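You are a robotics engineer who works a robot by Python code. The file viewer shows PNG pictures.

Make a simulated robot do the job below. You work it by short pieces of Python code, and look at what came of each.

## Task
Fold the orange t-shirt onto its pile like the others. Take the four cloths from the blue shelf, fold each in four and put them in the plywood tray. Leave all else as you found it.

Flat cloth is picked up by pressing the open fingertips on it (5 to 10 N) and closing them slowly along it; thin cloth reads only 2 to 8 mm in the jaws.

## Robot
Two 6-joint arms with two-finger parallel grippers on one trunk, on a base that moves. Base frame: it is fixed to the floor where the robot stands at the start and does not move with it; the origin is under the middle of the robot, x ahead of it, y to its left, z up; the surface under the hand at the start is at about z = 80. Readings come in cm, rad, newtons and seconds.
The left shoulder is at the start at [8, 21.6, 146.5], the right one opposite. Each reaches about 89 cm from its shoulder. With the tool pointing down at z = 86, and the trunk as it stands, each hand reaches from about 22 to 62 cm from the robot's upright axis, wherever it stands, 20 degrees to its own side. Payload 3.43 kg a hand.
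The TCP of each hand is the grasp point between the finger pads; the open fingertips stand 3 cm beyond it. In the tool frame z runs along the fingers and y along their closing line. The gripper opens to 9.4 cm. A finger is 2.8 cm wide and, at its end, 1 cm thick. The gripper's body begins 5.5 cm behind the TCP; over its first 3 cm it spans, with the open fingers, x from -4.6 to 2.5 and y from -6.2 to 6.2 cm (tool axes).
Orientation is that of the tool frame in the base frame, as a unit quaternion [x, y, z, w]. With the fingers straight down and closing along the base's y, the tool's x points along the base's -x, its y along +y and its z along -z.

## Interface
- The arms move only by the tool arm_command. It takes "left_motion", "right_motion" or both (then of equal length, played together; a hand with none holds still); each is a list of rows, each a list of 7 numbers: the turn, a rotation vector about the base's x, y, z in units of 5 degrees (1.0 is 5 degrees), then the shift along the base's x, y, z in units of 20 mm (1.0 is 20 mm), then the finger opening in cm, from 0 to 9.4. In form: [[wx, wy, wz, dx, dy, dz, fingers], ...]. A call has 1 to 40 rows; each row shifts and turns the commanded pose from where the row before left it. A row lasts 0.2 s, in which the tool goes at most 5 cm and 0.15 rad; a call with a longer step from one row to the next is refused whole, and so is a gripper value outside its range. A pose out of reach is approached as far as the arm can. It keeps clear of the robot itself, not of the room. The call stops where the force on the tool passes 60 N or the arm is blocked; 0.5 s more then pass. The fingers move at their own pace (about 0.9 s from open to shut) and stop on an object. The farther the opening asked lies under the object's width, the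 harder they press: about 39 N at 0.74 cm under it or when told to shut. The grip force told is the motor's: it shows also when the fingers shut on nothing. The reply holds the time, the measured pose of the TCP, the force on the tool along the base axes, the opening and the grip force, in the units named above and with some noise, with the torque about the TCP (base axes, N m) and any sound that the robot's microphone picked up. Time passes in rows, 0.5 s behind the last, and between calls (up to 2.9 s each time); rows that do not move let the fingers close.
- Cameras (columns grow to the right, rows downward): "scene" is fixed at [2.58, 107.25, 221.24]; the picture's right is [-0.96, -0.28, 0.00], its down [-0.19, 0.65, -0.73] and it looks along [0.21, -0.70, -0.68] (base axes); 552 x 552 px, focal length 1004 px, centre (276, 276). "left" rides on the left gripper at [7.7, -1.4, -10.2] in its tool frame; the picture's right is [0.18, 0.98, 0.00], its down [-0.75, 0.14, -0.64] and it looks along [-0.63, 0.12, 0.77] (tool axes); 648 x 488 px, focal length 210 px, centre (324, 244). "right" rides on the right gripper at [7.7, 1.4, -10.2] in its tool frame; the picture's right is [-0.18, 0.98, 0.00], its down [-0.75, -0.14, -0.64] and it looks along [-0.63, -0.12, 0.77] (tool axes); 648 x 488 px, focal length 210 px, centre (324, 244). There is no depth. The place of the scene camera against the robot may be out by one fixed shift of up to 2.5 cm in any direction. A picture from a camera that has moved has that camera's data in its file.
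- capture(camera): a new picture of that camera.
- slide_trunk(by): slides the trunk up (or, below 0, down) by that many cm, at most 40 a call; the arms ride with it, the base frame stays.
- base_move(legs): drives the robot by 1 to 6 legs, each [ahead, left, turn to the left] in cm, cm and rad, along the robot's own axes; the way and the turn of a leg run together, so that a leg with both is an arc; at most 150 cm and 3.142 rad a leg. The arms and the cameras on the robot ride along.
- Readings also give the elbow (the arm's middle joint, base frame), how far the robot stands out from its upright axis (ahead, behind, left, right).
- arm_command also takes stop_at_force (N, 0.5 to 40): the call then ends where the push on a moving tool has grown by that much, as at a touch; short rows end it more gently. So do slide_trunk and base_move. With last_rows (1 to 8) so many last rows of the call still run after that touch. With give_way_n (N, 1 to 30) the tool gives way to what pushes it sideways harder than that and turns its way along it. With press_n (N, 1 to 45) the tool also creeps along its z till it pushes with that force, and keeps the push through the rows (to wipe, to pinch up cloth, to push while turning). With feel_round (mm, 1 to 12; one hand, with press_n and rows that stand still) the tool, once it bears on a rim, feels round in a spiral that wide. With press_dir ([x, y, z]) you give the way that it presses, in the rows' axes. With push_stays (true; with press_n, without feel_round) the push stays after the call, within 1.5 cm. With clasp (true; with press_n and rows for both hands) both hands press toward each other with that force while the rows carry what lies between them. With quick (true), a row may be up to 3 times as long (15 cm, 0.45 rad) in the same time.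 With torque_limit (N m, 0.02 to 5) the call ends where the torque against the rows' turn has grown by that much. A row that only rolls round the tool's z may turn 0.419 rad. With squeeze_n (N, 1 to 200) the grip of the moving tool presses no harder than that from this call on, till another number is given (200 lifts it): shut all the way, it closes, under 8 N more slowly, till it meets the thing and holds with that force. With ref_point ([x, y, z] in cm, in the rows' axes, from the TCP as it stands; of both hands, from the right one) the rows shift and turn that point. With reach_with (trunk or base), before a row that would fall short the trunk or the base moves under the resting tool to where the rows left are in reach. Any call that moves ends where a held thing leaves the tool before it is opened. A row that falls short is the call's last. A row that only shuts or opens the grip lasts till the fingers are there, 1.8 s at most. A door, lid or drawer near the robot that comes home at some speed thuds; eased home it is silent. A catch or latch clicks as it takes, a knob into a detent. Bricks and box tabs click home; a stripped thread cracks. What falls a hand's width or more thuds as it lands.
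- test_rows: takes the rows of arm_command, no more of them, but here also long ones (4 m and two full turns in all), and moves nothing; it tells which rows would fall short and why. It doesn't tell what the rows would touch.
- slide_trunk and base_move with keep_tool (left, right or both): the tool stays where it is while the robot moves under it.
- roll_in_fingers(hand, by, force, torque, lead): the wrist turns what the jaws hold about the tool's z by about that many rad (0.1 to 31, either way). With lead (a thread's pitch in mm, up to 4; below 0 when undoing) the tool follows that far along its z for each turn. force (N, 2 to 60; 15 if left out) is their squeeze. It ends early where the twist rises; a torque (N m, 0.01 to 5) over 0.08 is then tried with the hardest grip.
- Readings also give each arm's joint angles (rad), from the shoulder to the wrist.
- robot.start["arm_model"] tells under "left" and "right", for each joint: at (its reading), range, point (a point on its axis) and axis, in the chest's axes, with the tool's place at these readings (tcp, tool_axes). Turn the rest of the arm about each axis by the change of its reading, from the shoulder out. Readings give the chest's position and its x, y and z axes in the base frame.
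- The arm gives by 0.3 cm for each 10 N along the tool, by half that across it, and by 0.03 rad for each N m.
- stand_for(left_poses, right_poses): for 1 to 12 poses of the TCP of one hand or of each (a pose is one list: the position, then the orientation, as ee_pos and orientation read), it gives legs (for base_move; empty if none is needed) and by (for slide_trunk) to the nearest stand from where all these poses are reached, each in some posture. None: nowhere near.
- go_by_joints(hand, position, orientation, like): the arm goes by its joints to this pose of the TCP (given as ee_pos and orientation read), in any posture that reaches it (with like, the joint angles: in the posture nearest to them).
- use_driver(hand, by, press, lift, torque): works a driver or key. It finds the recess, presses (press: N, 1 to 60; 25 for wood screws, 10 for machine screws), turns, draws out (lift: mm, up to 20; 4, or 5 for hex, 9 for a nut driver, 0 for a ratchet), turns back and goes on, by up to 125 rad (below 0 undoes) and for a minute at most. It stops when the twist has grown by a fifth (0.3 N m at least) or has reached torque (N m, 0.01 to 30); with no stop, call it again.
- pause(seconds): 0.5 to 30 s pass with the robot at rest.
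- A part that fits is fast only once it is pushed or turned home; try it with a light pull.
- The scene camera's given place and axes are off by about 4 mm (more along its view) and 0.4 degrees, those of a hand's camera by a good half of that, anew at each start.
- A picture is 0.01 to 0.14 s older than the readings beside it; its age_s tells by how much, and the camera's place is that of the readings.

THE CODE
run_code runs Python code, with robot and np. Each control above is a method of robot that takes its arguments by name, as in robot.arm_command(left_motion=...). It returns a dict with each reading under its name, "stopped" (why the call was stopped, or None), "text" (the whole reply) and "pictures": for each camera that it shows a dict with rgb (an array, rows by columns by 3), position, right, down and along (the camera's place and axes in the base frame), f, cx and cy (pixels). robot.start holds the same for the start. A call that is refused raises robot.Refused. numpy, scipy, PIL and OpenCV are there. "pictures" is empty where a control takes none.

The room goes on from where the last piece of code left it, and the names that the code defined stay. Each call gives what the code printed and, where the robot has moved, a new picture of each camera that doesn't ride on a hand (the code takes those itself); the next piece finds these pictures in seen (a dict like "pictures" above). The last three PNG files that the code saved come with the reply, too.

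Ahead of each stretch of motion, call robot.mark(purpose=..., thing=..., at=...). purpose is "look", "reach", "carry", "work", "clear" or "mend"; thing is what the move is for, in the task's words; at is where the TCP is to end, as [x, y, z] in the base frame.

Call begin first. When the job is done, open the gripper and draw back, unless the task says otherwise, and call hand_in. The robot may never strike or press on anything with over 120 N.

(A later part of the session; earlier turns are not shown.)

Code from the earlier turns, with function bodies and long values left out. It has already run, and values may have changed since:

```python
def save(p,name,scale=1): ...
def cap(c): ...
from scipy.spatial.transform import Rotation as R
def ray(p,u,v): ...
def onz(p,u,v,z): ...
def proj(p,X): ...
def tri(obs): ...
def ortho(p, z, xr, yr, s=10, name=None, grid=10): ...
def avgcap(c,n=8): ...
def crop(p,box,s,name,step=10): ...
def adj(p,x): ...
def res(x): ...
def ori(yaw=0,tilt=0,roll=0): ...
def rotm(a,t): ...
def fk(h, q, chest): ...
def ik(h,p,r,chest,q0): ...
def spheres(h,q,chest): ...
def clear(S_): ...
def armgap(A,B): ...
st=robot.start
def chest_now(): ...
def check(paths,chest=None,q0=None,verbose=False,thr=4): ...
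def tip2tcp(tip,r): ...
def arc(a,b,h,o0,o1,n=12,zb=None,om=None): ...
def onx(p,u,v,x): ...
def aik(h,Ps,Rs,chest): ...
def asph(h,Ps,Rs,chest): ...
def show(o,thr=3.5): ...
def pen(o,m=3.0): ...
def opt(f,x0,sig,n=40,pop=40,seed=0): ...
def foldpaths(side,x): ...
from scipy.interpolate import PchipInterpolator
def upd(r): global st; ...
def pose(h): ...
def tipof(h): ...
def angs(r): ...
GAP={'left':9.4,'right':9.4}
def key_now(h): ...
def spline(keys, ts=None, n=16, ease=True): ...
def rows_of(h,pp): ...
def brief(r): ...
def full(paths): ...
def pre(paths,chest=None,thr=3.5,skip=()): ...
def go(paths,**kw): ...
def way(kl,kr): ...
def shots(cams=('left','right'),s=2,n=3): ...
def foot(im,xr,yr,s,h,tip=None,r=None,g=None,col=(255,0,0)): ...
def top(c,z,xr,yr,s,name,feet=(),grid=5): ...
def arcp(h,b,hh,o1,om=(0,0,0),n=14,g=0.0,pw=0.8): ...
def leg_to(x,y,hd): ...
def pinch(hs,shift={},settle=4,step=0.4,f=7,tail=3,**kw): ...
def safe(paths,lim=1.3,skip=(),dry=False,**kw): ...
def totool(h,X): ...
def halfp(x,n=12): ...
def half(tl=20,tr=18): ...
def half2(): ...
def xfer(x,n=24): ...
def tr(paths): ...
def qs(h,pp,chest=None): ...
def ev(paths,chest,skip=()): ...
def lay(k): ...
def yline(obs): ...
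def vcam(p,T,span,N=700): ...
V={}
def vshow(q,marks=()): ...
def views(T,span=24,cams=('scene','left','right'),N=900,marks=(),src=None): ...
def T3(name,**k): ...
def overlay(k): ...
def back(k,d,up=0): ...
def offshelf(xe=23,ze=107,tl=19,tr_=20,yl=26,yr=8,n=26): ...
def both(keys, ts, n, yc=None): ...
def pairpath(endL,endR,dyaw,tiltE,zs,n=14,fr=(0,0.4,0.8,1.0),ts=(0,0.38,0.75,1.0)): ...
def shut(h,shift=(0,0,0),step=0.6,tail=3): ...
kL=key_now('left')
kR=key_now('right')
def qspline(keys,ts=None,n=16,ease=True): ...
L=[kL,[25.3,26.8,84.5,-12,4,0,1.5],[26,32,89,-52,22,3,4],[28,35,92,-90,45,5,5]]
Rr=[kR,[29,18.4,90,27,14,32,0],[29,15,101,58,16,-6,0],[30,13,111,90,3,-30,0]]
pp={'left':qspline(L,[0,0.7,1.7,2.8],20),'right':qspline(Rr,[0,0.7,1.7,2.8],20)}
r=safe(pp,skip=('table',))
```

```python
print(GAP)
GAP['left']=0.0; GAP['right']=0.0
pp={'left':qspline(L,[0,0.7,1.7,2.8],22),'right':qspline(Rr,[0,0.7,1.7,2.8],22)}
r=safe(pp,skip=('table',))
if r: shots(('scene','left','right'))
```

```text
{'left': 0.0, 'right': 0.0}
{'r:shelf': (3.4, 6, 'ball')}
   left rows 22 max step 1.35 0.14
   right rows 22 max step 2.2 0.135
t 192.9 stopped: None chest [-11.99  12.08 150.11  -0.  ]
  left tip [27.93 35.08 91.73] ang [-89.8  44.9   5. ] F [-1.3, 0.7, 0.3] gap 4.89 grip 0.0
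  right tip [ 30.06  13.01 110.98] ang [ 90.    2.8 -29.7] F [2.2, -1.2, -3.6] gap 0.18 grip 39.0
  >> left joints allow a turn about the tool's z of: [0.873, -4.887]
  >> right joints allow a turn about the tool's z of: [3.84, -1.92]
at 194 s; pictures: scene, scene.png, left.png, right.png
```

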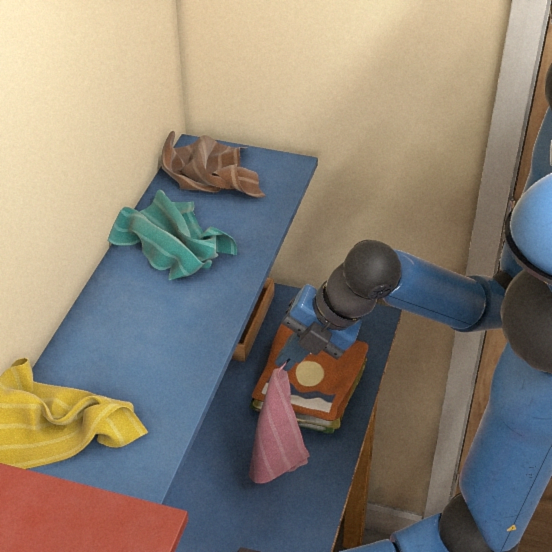

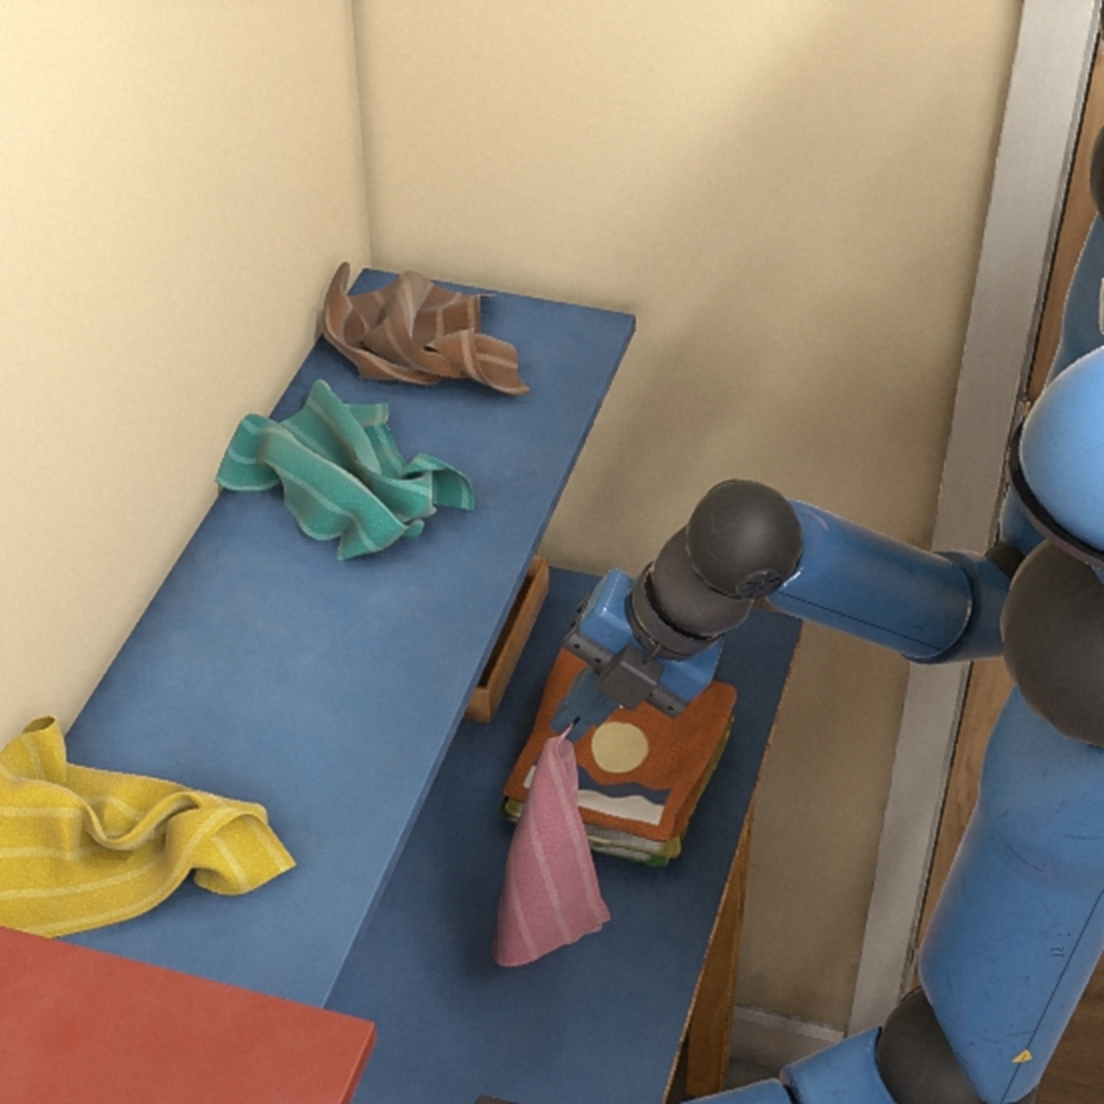

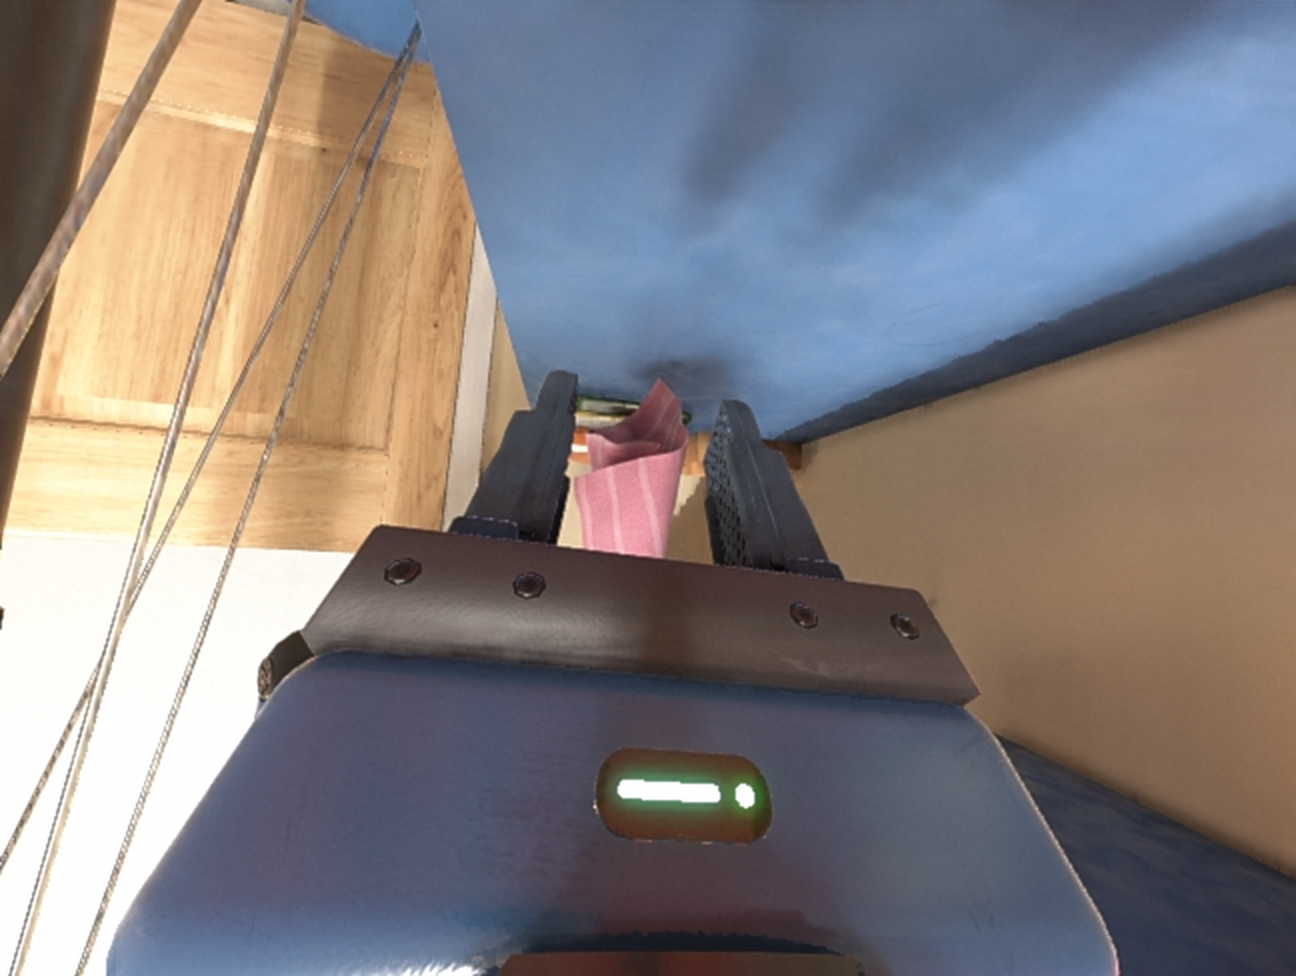

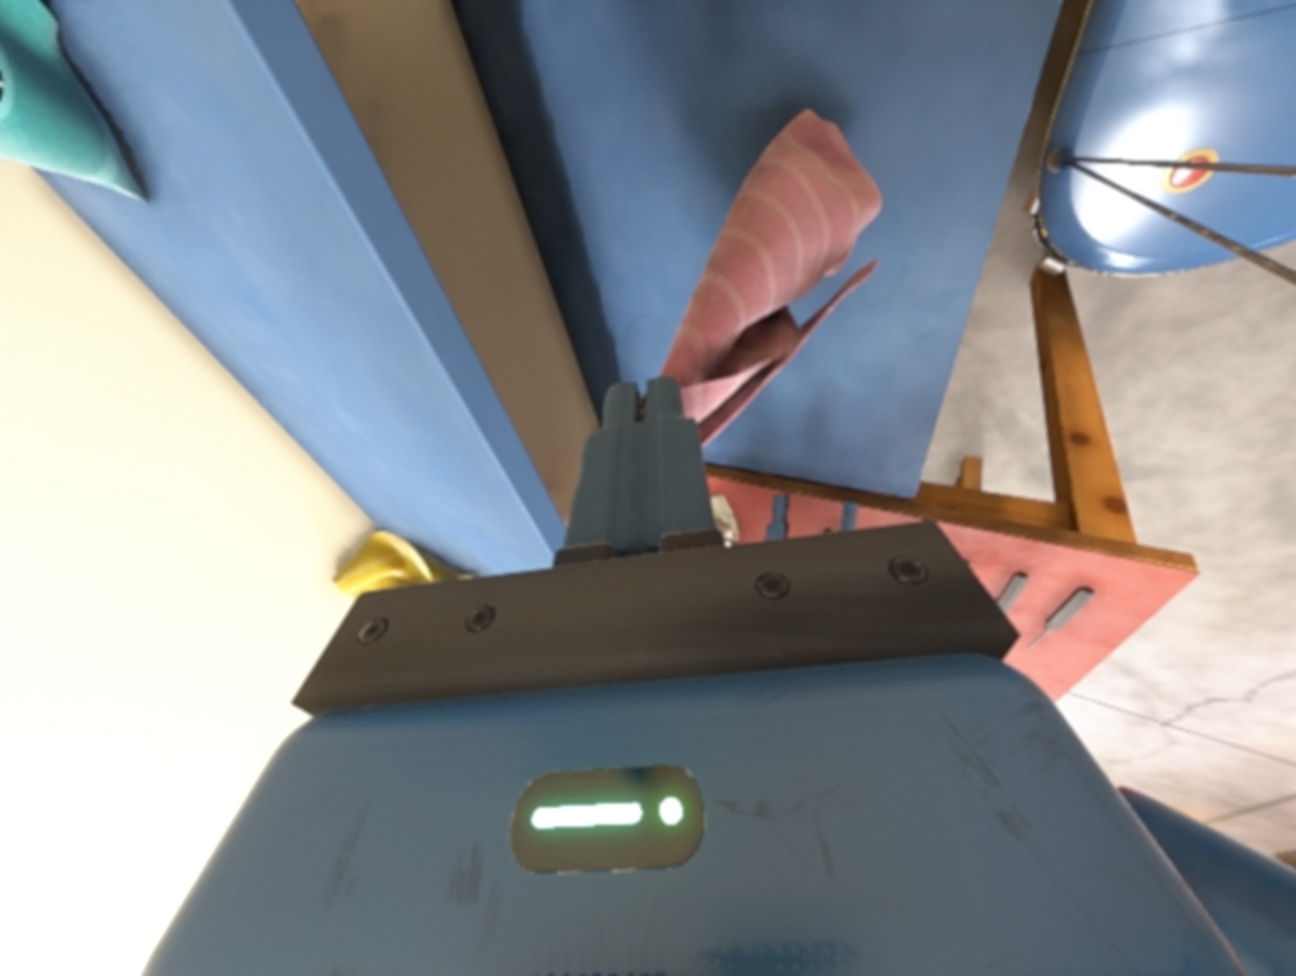

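```python
shots(('scene','left','right'),n=5)
views([28,14,91],span=26)
```

```text
at 196 s; pictures: a.png, b.png, c.png
```

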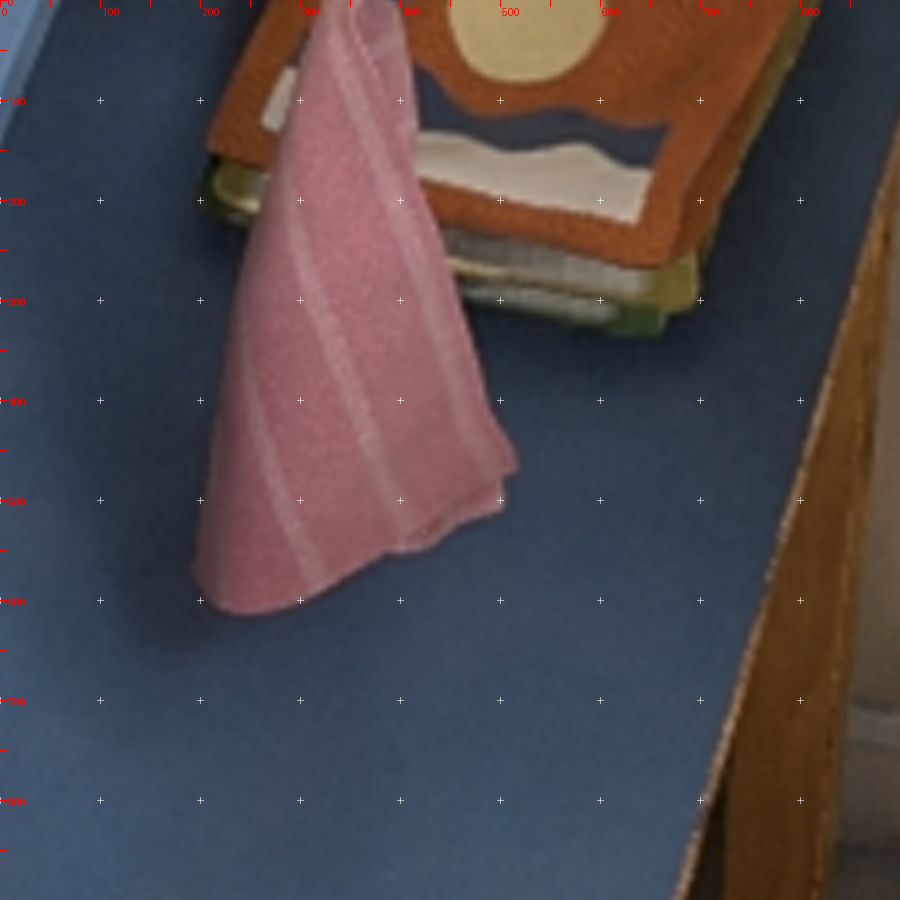

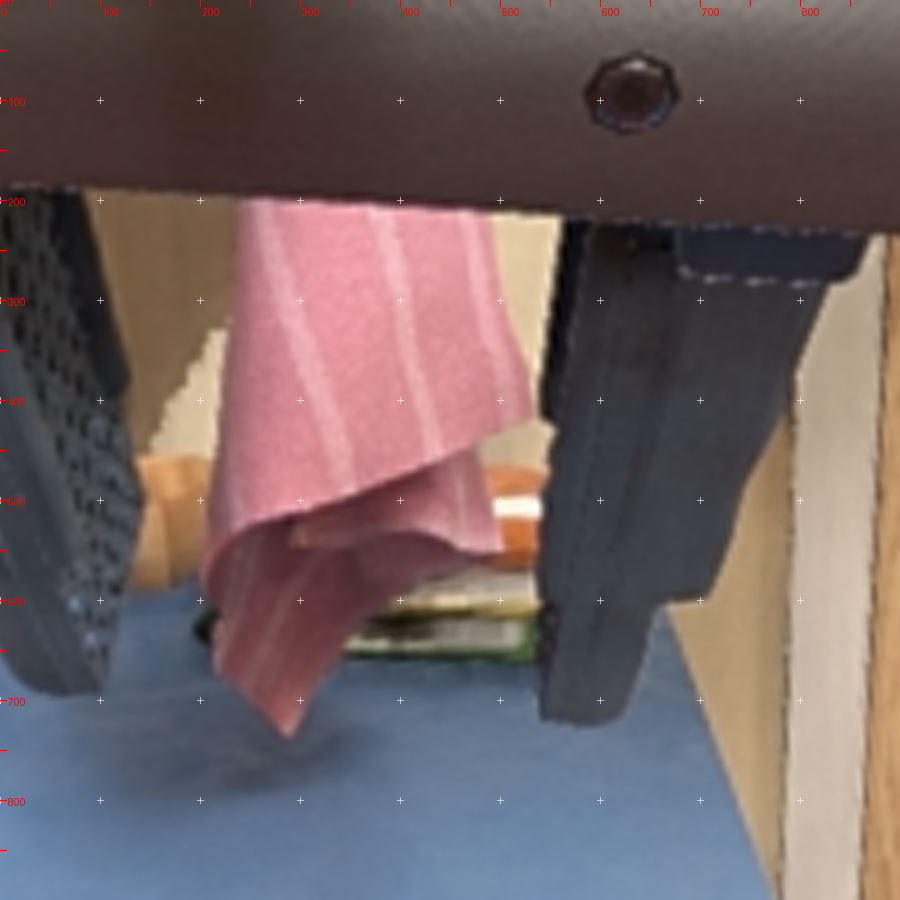

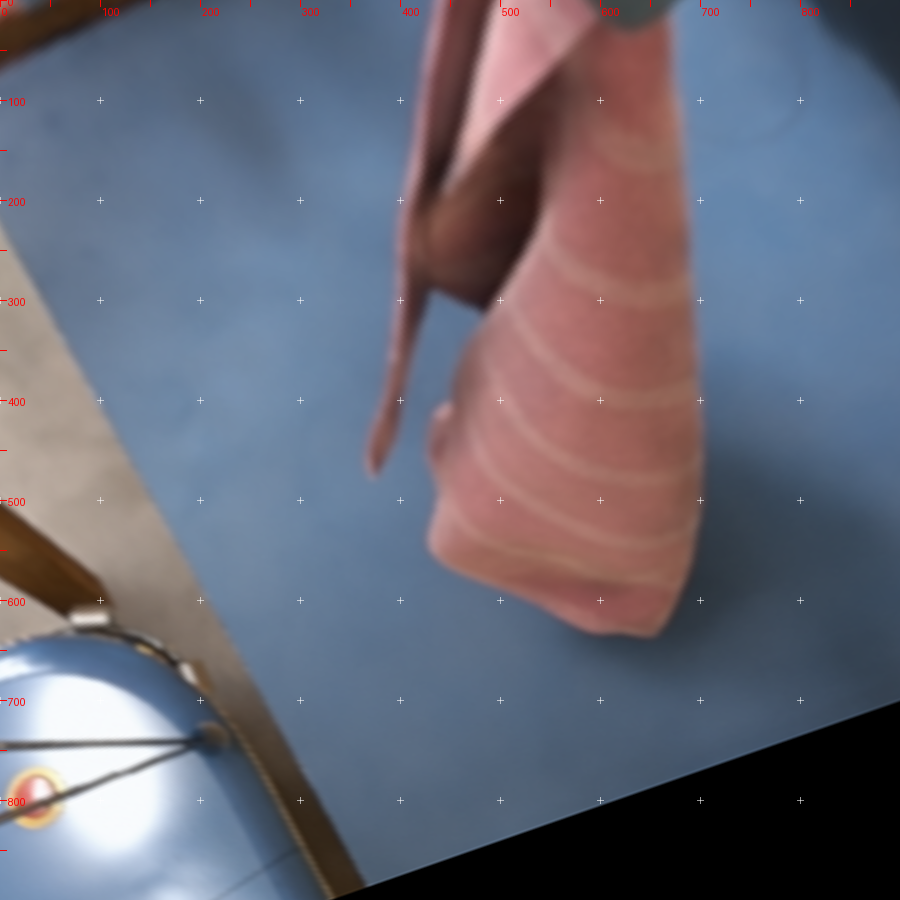

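```python
B=T3('B',s=(519,468),l=(533,417),r=(373,478))
B2=T3('B sl',s=(519,468),l=(533,417))
T3('s2',s=(408,540),l=(437,455))
T3('s3',s=(322,590),l=(350,494))
T3('s4',s=(222,610),l=(240,524))
T3('C',l=(290,740),r=(655,637))
T3('fold',l=(501,552),r=(428,548))
T3('D',l=(295,545))  if False else None
for u,v in [(480,400),(440,230),(415,130)]:
    pass
```

```text
B [25.67 14.4  91.81] [[6.2, -7.7], [-2.0, 7.2], [-1.5, -7.6]]
B sl [25.66 14.92 92.08] [[1.9, 0.6], [-2.0, -0.4]]
s2 [28.16 17.67 91.35] [[3.6, 0.9], [-4.0, -0.6]]
s3 [30.2  19.45 90.59] [[4.5, 0.7], [-5.3, -0.5]]
s4 [32.82 20.39 89.97] [[7.2, 0.4], [-8.6, -0.3]]
C [33.54  7.18 79.44] [[20.2, 4.7], [14.9, -12.7]]
fold [26.45 12.63 87.72] [[3.7, 0.5], [3.0, -2.0]]
at 196 s; pictures: none, as the robot has not moved
```

```python
kL=key_now('left'); kR=key_now('right')
for Rk in [[31,18,111,32,20,-16,0],[31,18,111,32,16,-22,0],[31,17,111,25,22,-10,0]]:
  for Lk in [[25,24.5,94,-12,65,0,3.2],[25,24.5,93.5,-15,75,0,3.2]]:
    print(Rk,Lk)
    Lm=[26,31,94,-55,52,5,4]
    pp={'left':qspline([kL,Lm,Lk],None,16),'right':qspline([kR,Rk],None,16)}
    o=pre(pp)
```

```text
[31, 18, 111, 32, 20, -16, 0] [25, 24.5, 94, -12, 65, 0, 3.2]
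{'l:dq': (-25.7, 14, ''), 'r:joint': (1.0, 16, 'j6'), 'l:trunk': (-2.7, 10, 'upper'), 'r:in:joint': (2.9, 16, 'j1')}
   left rows 16 max step 1.18 0.107
   right rows 16 max step 0.45 0.086
[31, 18, 111, 32, 20, -16, 0] [25, 24.5, 93.5, -15, 75, 0, 3.2]
{'l:joint': (-0.9, 15, 'j5'), 'l:dq': (-101.0, 15, ''), 'r:joint': (1.0, 16, 'j6'), 'l:trunk': (-3.0, 10, 'upper'), 'r:in:joint': (2.9, 16, 'j1')}
   left rows 16 max step 1.17 0.109
   right rows 16 max step 0.45 0.086
[31, 18, 111, 32, 16, -22, 0] [25, 24.5, 94, -12, 65, 0, 3.2]
{'l:dq': (-25.7, 14, ''), 'r:joint': (-0.3, 16, 'j6'), 'l:trunk': (-2.7, 10, 'upper'), 'r:in:joint': (2.0, 16, 'j1')}
   left rows 16 max step 1.18 0.107
   right rows 16 max step 0.48 0.085
[31, 18, 111, 32, 16, -22, 0] [25, 24.5, 93.5, -15, 75, 0, 3.2]
{'l:joint': (-0.9, 15, 'j5'), 'l:dq': (-101.0, 15, ''), 'r:joint': (-0.3, 16, 'j6'), 'l:trunk': (-3.0, 10, 'upper'), 'r:in:joint': (2.0, 16, 'j1')}
   left rows 16 max step 1.17 0.109
   right rows 16 max step 0.48 0.085
[31, 17, 111, 25, 22, -10, 0] [25, 24.5, 94, -12, 65, 0, 3.2]
{'l:dq': (-25.7, 14, ''), 'r:joint': (1.3, 16, 'j6'), 'l:trunk': (-2.7, 10, 'upper')}
   left rows 16 max step 1.18 0.107
   right rows 16 max step 0.35 0.097
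[31, 17, 111, 25, 22, -10, 0] [25, 24.5, 93.5, -15, 75, 0, 3.2]
{'l:joint': (-0.9, 15, 'j5'), 'l:dq': (-101.0, 15, ''), 'r:joint': (1.3, 16, 'j6'), 'l:trunk': (-3.0, 10, 'upper')}
   left rows 16 max step 1.17 0.109
   right rows 16 max step 0.35 0.097
at 196 s; pictures: none, as the robot has not moved
```

```python
Rk=[31,17,111,25,24,-10,0]
for yaw in (-10,-20,-35):
  for tilt in (40,48,55):
    d=ori(yaw,tilt,0).apply([0,0,1]); tgt=np.array([31.5,21.5,92.3])
    Lk=[*(tgt-5*d),yaw,tilt,0,3.2]; Le=[*tgt,yaw,tilt,0,3.2]
    pp={'left':qspline([kL,Lk,Le],[0,3,4],18),'right':qspline([kR,Rk,Rk],[0,3,4],18)}
    o=ev(full(pp),chest_now(),()); print(yaw,tilt,{k:(round(float(v[0]),1),int(v[1])) for k,v in o.items() if v[0]<3.5})
    q=qs('left',pp['left']); print('   ',np.round(q[0][-1] if isinstance(q,tuple) else q[-1],2))
```

```text
-10 40 {'l:dq': (3.2, 7), 'r:joint': (2.0, 13), 'l:trunk': (1.7, 6)}
    [-0.43 -0.35 -0.    1.9  -0.22 -0.88  0.34]
-10 48 {'l:dq': (1.6, 8), 'r:joint': (2.0, 13), 'l:trunk': (0.7, 6)}
    [-0.46 -0.4  -0.    1.86 -0.35 -0.67  0.47]
-10 55 {'l:dq': (-1.0, 8), 'r:joint': (2.0, 13), 'l:trunk': (-0.1, 6)}
    [-0.49 -0.43 -0.    1.8  -0.55 -0.5   0.68]
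-20 40 {'r:joint': (2.0, 13), 'l:trunk': (2.1, 6)}
    [-0.32 -0.36 -0.    1.9   0.03 -0.85 -0.04]
-20 48 {'r:joint': (2.0, 13), 'l:trunk': (0.9, 7)}
    [-0.31 -0.41 -0.    1.86  0.05 -0.62 -0.06]
-20 55 {'r:joint': (2.0, 13), 'l:trunk': (-0.1, 7)}
    [-0.31 -0.44 -0.    1.81  0.08 -0.41 -0.1 ]
-35 40 {'r:joint': (2.0, 13), 'l:trunk': (2.5, 8)}
    [-0.15 -0.33 -0.    1.88  0.36 -0.94 -0.58]
-35 48 {'r:joint': (2.0, 13), 'l:trunk': (1.2, 8)}
    [-0.1  -0.38 -0.    1.84  0.55 -0.77 -0.77]
-35 55 {'r:joint': (2.0, 13), 'l:trunk': (0.2, 9)}
    [-0.05 -0.4  -0.    1.79  0.78 -0.66 -1.01]
at 196 s; pictures: none, as the robot has not moved
```

```python
Rk=[31,17,111,25,24,-10,0]
pp={'left':qspline([kL,[27.5,30,94.5,-52,41,3,4],[26.5,25,96,-15,44,0,3.4]],None,15),'right':qspline([kR,Rk],None,15)}
robot.mark(purpose='reach',thing='pink cloth',at=[24.5,25.5,98])
r=safe(pp)
if r: shots(('scene','left','right'),n=5); views([31,21,93],span=24)
```

```text
{'r:joint': (2.0, 15, 'j6'), 'l:trunk': (1.3, 9, 'upper')}
   left rows 15 max step 1.11 0.105
   right rows 15 max step 0.37 0.104
t 199.2 stopped: None chest [-12.02  12.04 150.11  -0.  ]
  left tip [26.48 24.93 95.97] ang [-15.1  43.8  -0.1] F [0.3, 1.4, 1.3] gap 3.39 grip 0.0
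  right tip [ 30.99  16.97 111.05] ang [ 25.1  24.  -10.2] F [1.1, -1.8, -1.8] gap 0.18 grip 38.9
  >> left joints allow a turn about the tool's z of: [2.967, -2.967]
  >> right joints allow a turn about the tool's z of: [2.618, -3.142]
at 199 s; pictures: scene, a.png, b.png, c.png
```

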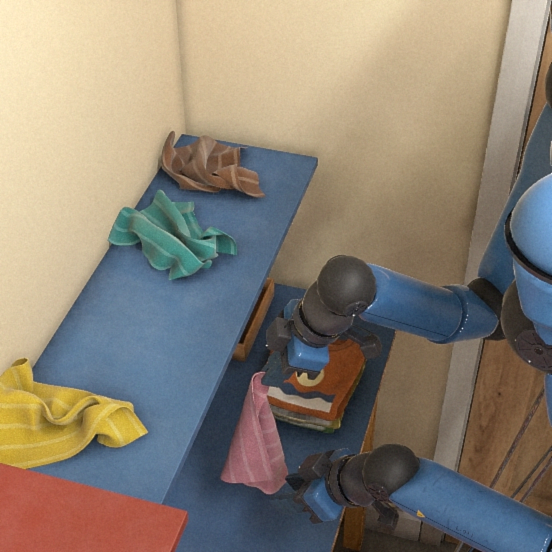

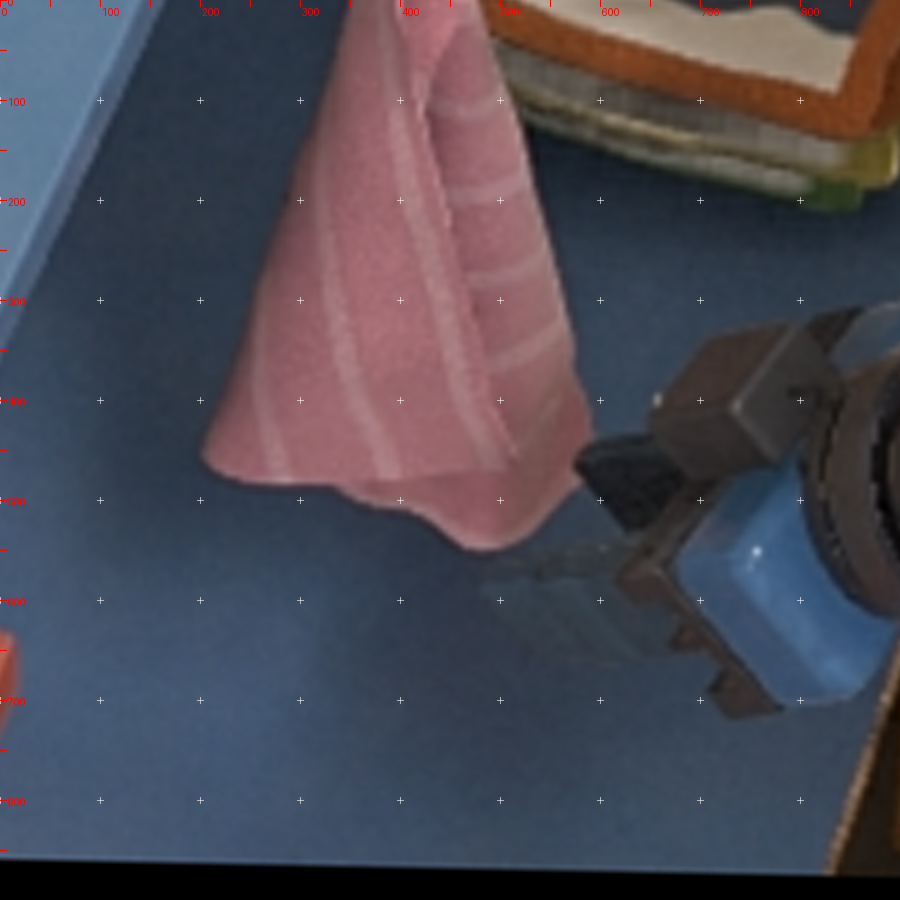

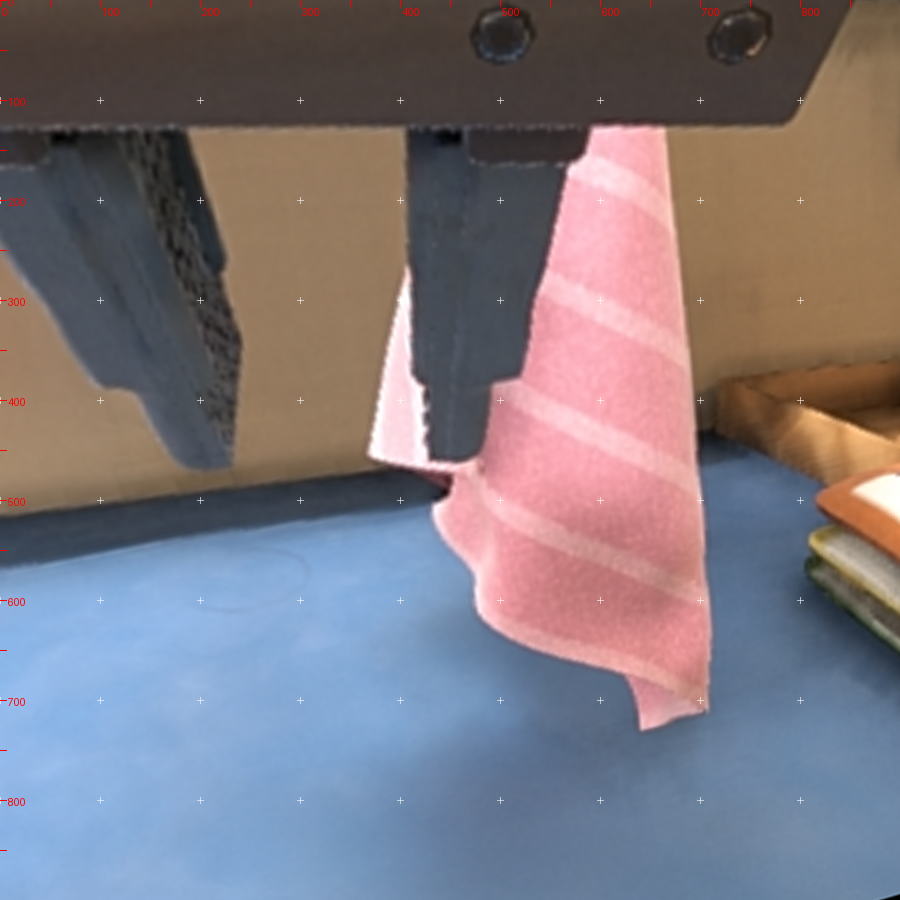

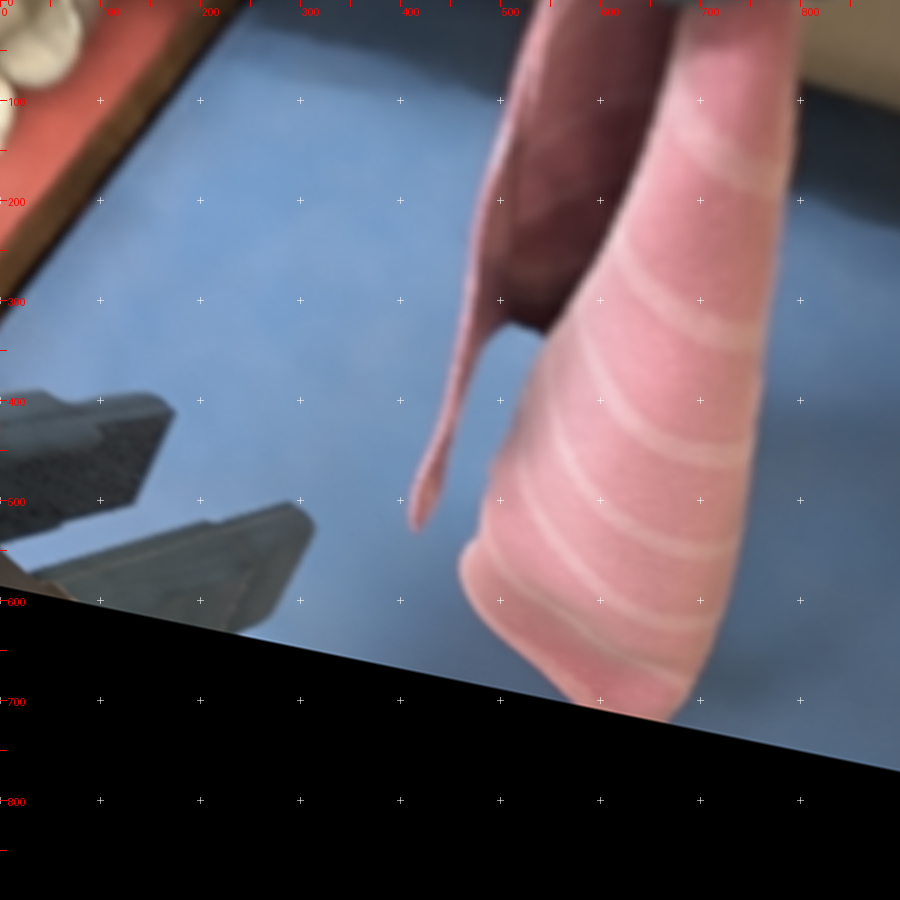

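```python
B=T3('B',s=(516,467),r=(417,531)); T3('B3',s=(516,467),r=(417,531),l=(480,467))
vshow(V['l'],[B]).save('b.png')
T3('nextfold',s=(487,548),r=(462,570)); T3('nextfold',s=(487,548),l=(480,610))
# bottom hem: on scene rays, at stripe spacing from B
def along(v,uv,Pp,dist):
    zs=np.linspace(85,98,1301); X=np.array([onz(v,*uv,z) for z in zs]); d=np.linalg.norm(X-Pp,axis=1)
    i=np.where(np.diff(np.sign(d-dist)))[0]; return X[i].round(2), d.min().round(2)
print(along(V['s'],(390,478),B,3.8)); print(along(V['s'],(283,483),B,6.7))
print(along(V['s'],(482,380),B,3.5)); print(along(V['s'],(448,220),B,9))
```

```text
B [28.96 20.84 92.61] [[8.8, 5.9], [6.0, -9.0]]
B3 [28.88 20.92 93.07] [[10.8, -1.2], [1.6, -15.0], [1.0, 7.7]]
nextfold [30.12 20.13 87.53] [[3.1, 2.1], [1.9, -2.8]]
nextfold [30.05 20.56 88.47] [[1.1, -4.9], [-3.8, 3.2]]
(array([[32.57, 21.38, 91.56],
       [32.11, 22.73, 93.55]]), np.float64(3.6))
(array([[35.37, 22.12, 91.13],
       [34.63, 24.09, 94.06]]), np.float64(6.45))
(array([[31.04, 18.04, 92.31],
       [30.27, 20.53, 95.83]]), np.float64(2.73))
(array([[33.57, 13.11, 92.35]]), np.float64(7.04))
at 199 s; pictures: b.png
```

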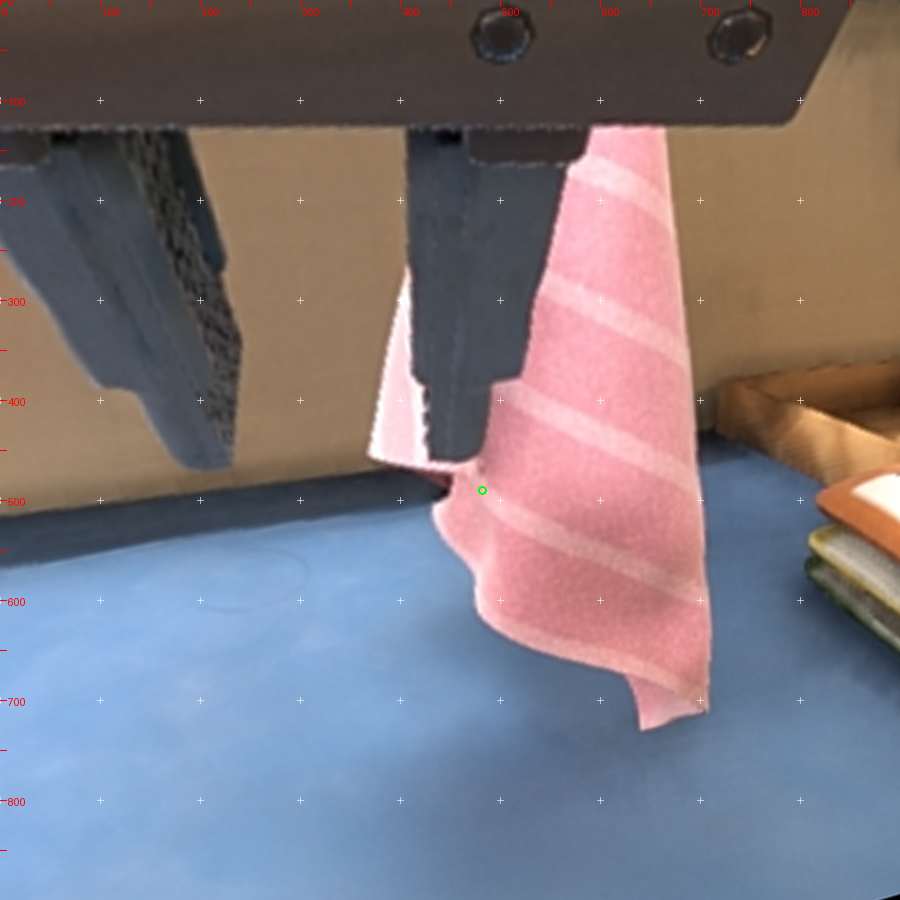

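```python
kL=key_now('left')
tg=[31.0,22.0,93.0,7,43,0,3.0]
pp={'left':qspline([kL,back(tg,3.6),tg],[0,1.3,2.3],9)}
robot.mark(purpose='reach',thing='pink cloth',at=[29,21.8,95.2])
r=safe(pp)
if r: shots(('scene','left','right'),n=4); views([30,21,94],span=14)
```

```text
{'r:joint': (1.9, 0, 'j6')}
   left rows 9 max step 1.18 0.105
t 201.5 stopped: None chest [-12.01  12.04 150.11  -0.  ]
  left tip [31.02 21.99 93.  ] ang [ 7.2 43.3 -0.1] F [-1.2, 0.3, 2.2] gap 3.09 grip 0.1
  right tip [ 30.98  16.96 111.01] ang [ 25.1  24.  -10.2] F [1.1, -1.8, -1.9] gap 0.18 grip 39.4
  >> left joints allow a turn about the tool's z of: [3.84, -2.094]
at 202 s; pictures: scene, a.png, b.png, c.png
```

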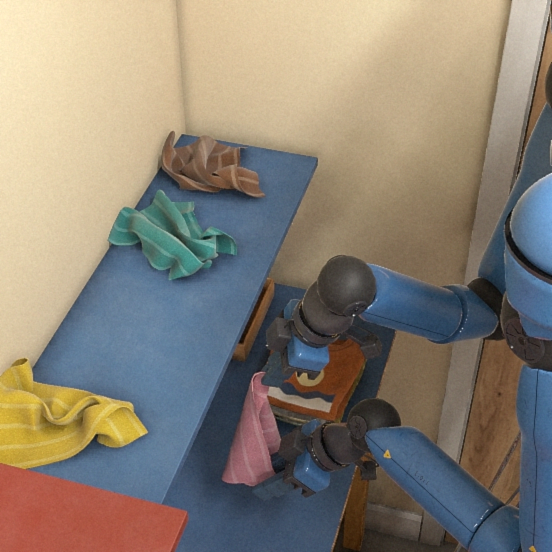

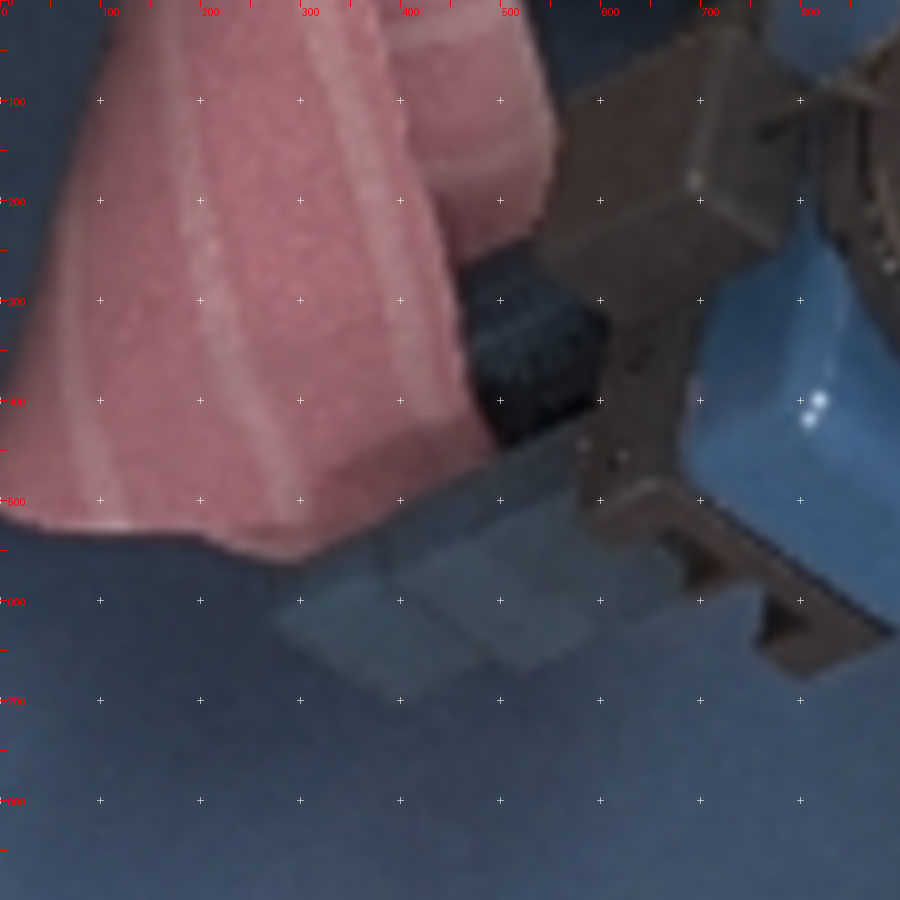

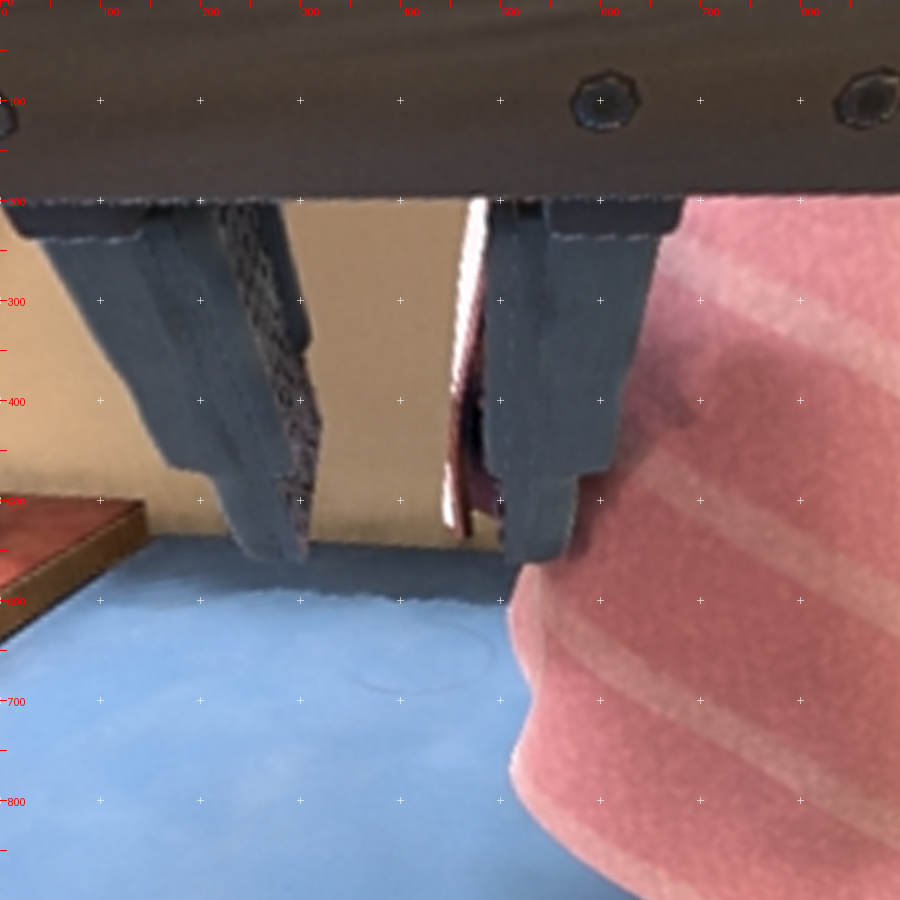

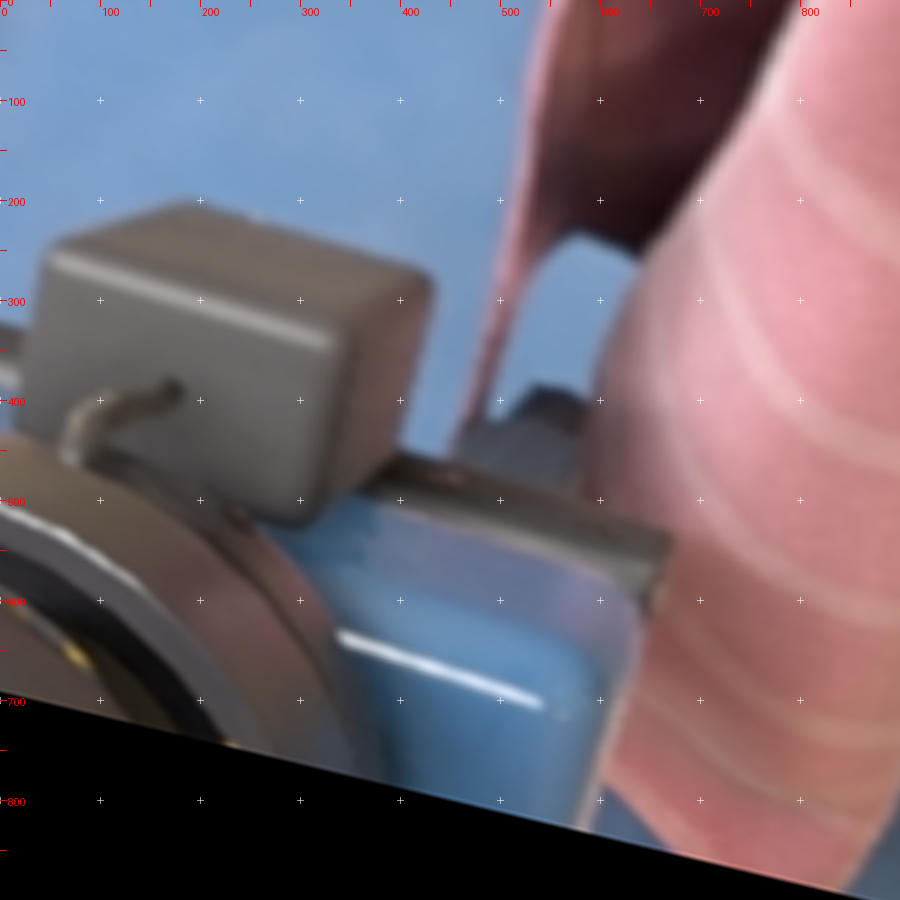

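```python
r=shut('left',(0,-0.5,0),step=1.0,tail=3)
kL=key_now('left'); kR=key_now('right')
if st['left_finger_gap']>0.1:
    L=[kL,[29,26.5,98,-40,28,8,0],[25.5,29.3,104,-90,-4,16,0]]
    Rr=[kR,[28.5,13.5,107.5,58,13,-16,0],[25.5,11.0,104,90,0,-16,0]]
    pp={'left':qspline(L,None,18),'right':qspline(Rr,None,18)}
    print([round(np.linalg.norm((a[0]+3*a[1].apply([0,0,1]))-(b[0]+3*b[1].apply([0,0,1]))),1) for a,b in zip(pp['left'],pp['right'])])
    robot.mark(purpose='work',thing='pink cloth',at=[24.7,20,107])
    r=safe(pp)
    if r: shots(('scene','left','right'))
```

```text
t 203.3 stopped: None chest [-12.03  12.05 150.11  -0.  ]
  left tip [31.01 21.52 93.01] ang [ 7.3 43.2 -0.3] F [-1.2, 1.6, 0.9] gap 0.63 grip 39.0
  right tip [ 30.97  16.96 111.01] ang [ 25.1  24.  -10.2] F [1.1, -1.7, -1.9] gap 0.18 grip 39.5
  >> left joints allow a turn about the tool's z of: [3.84, -2.094]
[np.float64(18.6), np.float64(18.3), np.float64(17.9), np.float64(17.5), np.float64(17.1), np.float64(16.8), np.float64(16.5), np.float64(16.3), np.float64(16.2), np.float64(16.1), np.float64(16.2), np.float64(16.3), np.float64(16.6), np.float64(16.9), np.float64(17.2), np.float64(17.5), np.float64(17.8), np.float64(18.1), np.float64(18.3)]
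{'r:joint': (1.9, 0, 'j6')}
   left rows 18 max step 1.08 0.131
   right rows 18 max step 0.75 0.084
t 207.3 stopped: None chest [-12.04  12.04 150.11  -0.  ]
  left tip [ 25.54  29.24 104.02] ang [-90.   -3.9  15.9] F [0.3, 1.1, -0.4] gap 0.57 grip 39.2
  right tip [ 25.44  11.04 103.95] ang [ 89.9  -0.1 -16. ] F [-0.7, 0.0, -0.7] gap 0.18 grip 38.8
  >> left joints allow a turn about the tool's z of: [1.571, -4.363]
  >> right joints allow a turn about the tool's z of: [3.84, -2.094]
at 209 s; pictures: scene, scene.png, left.png, right.png
```

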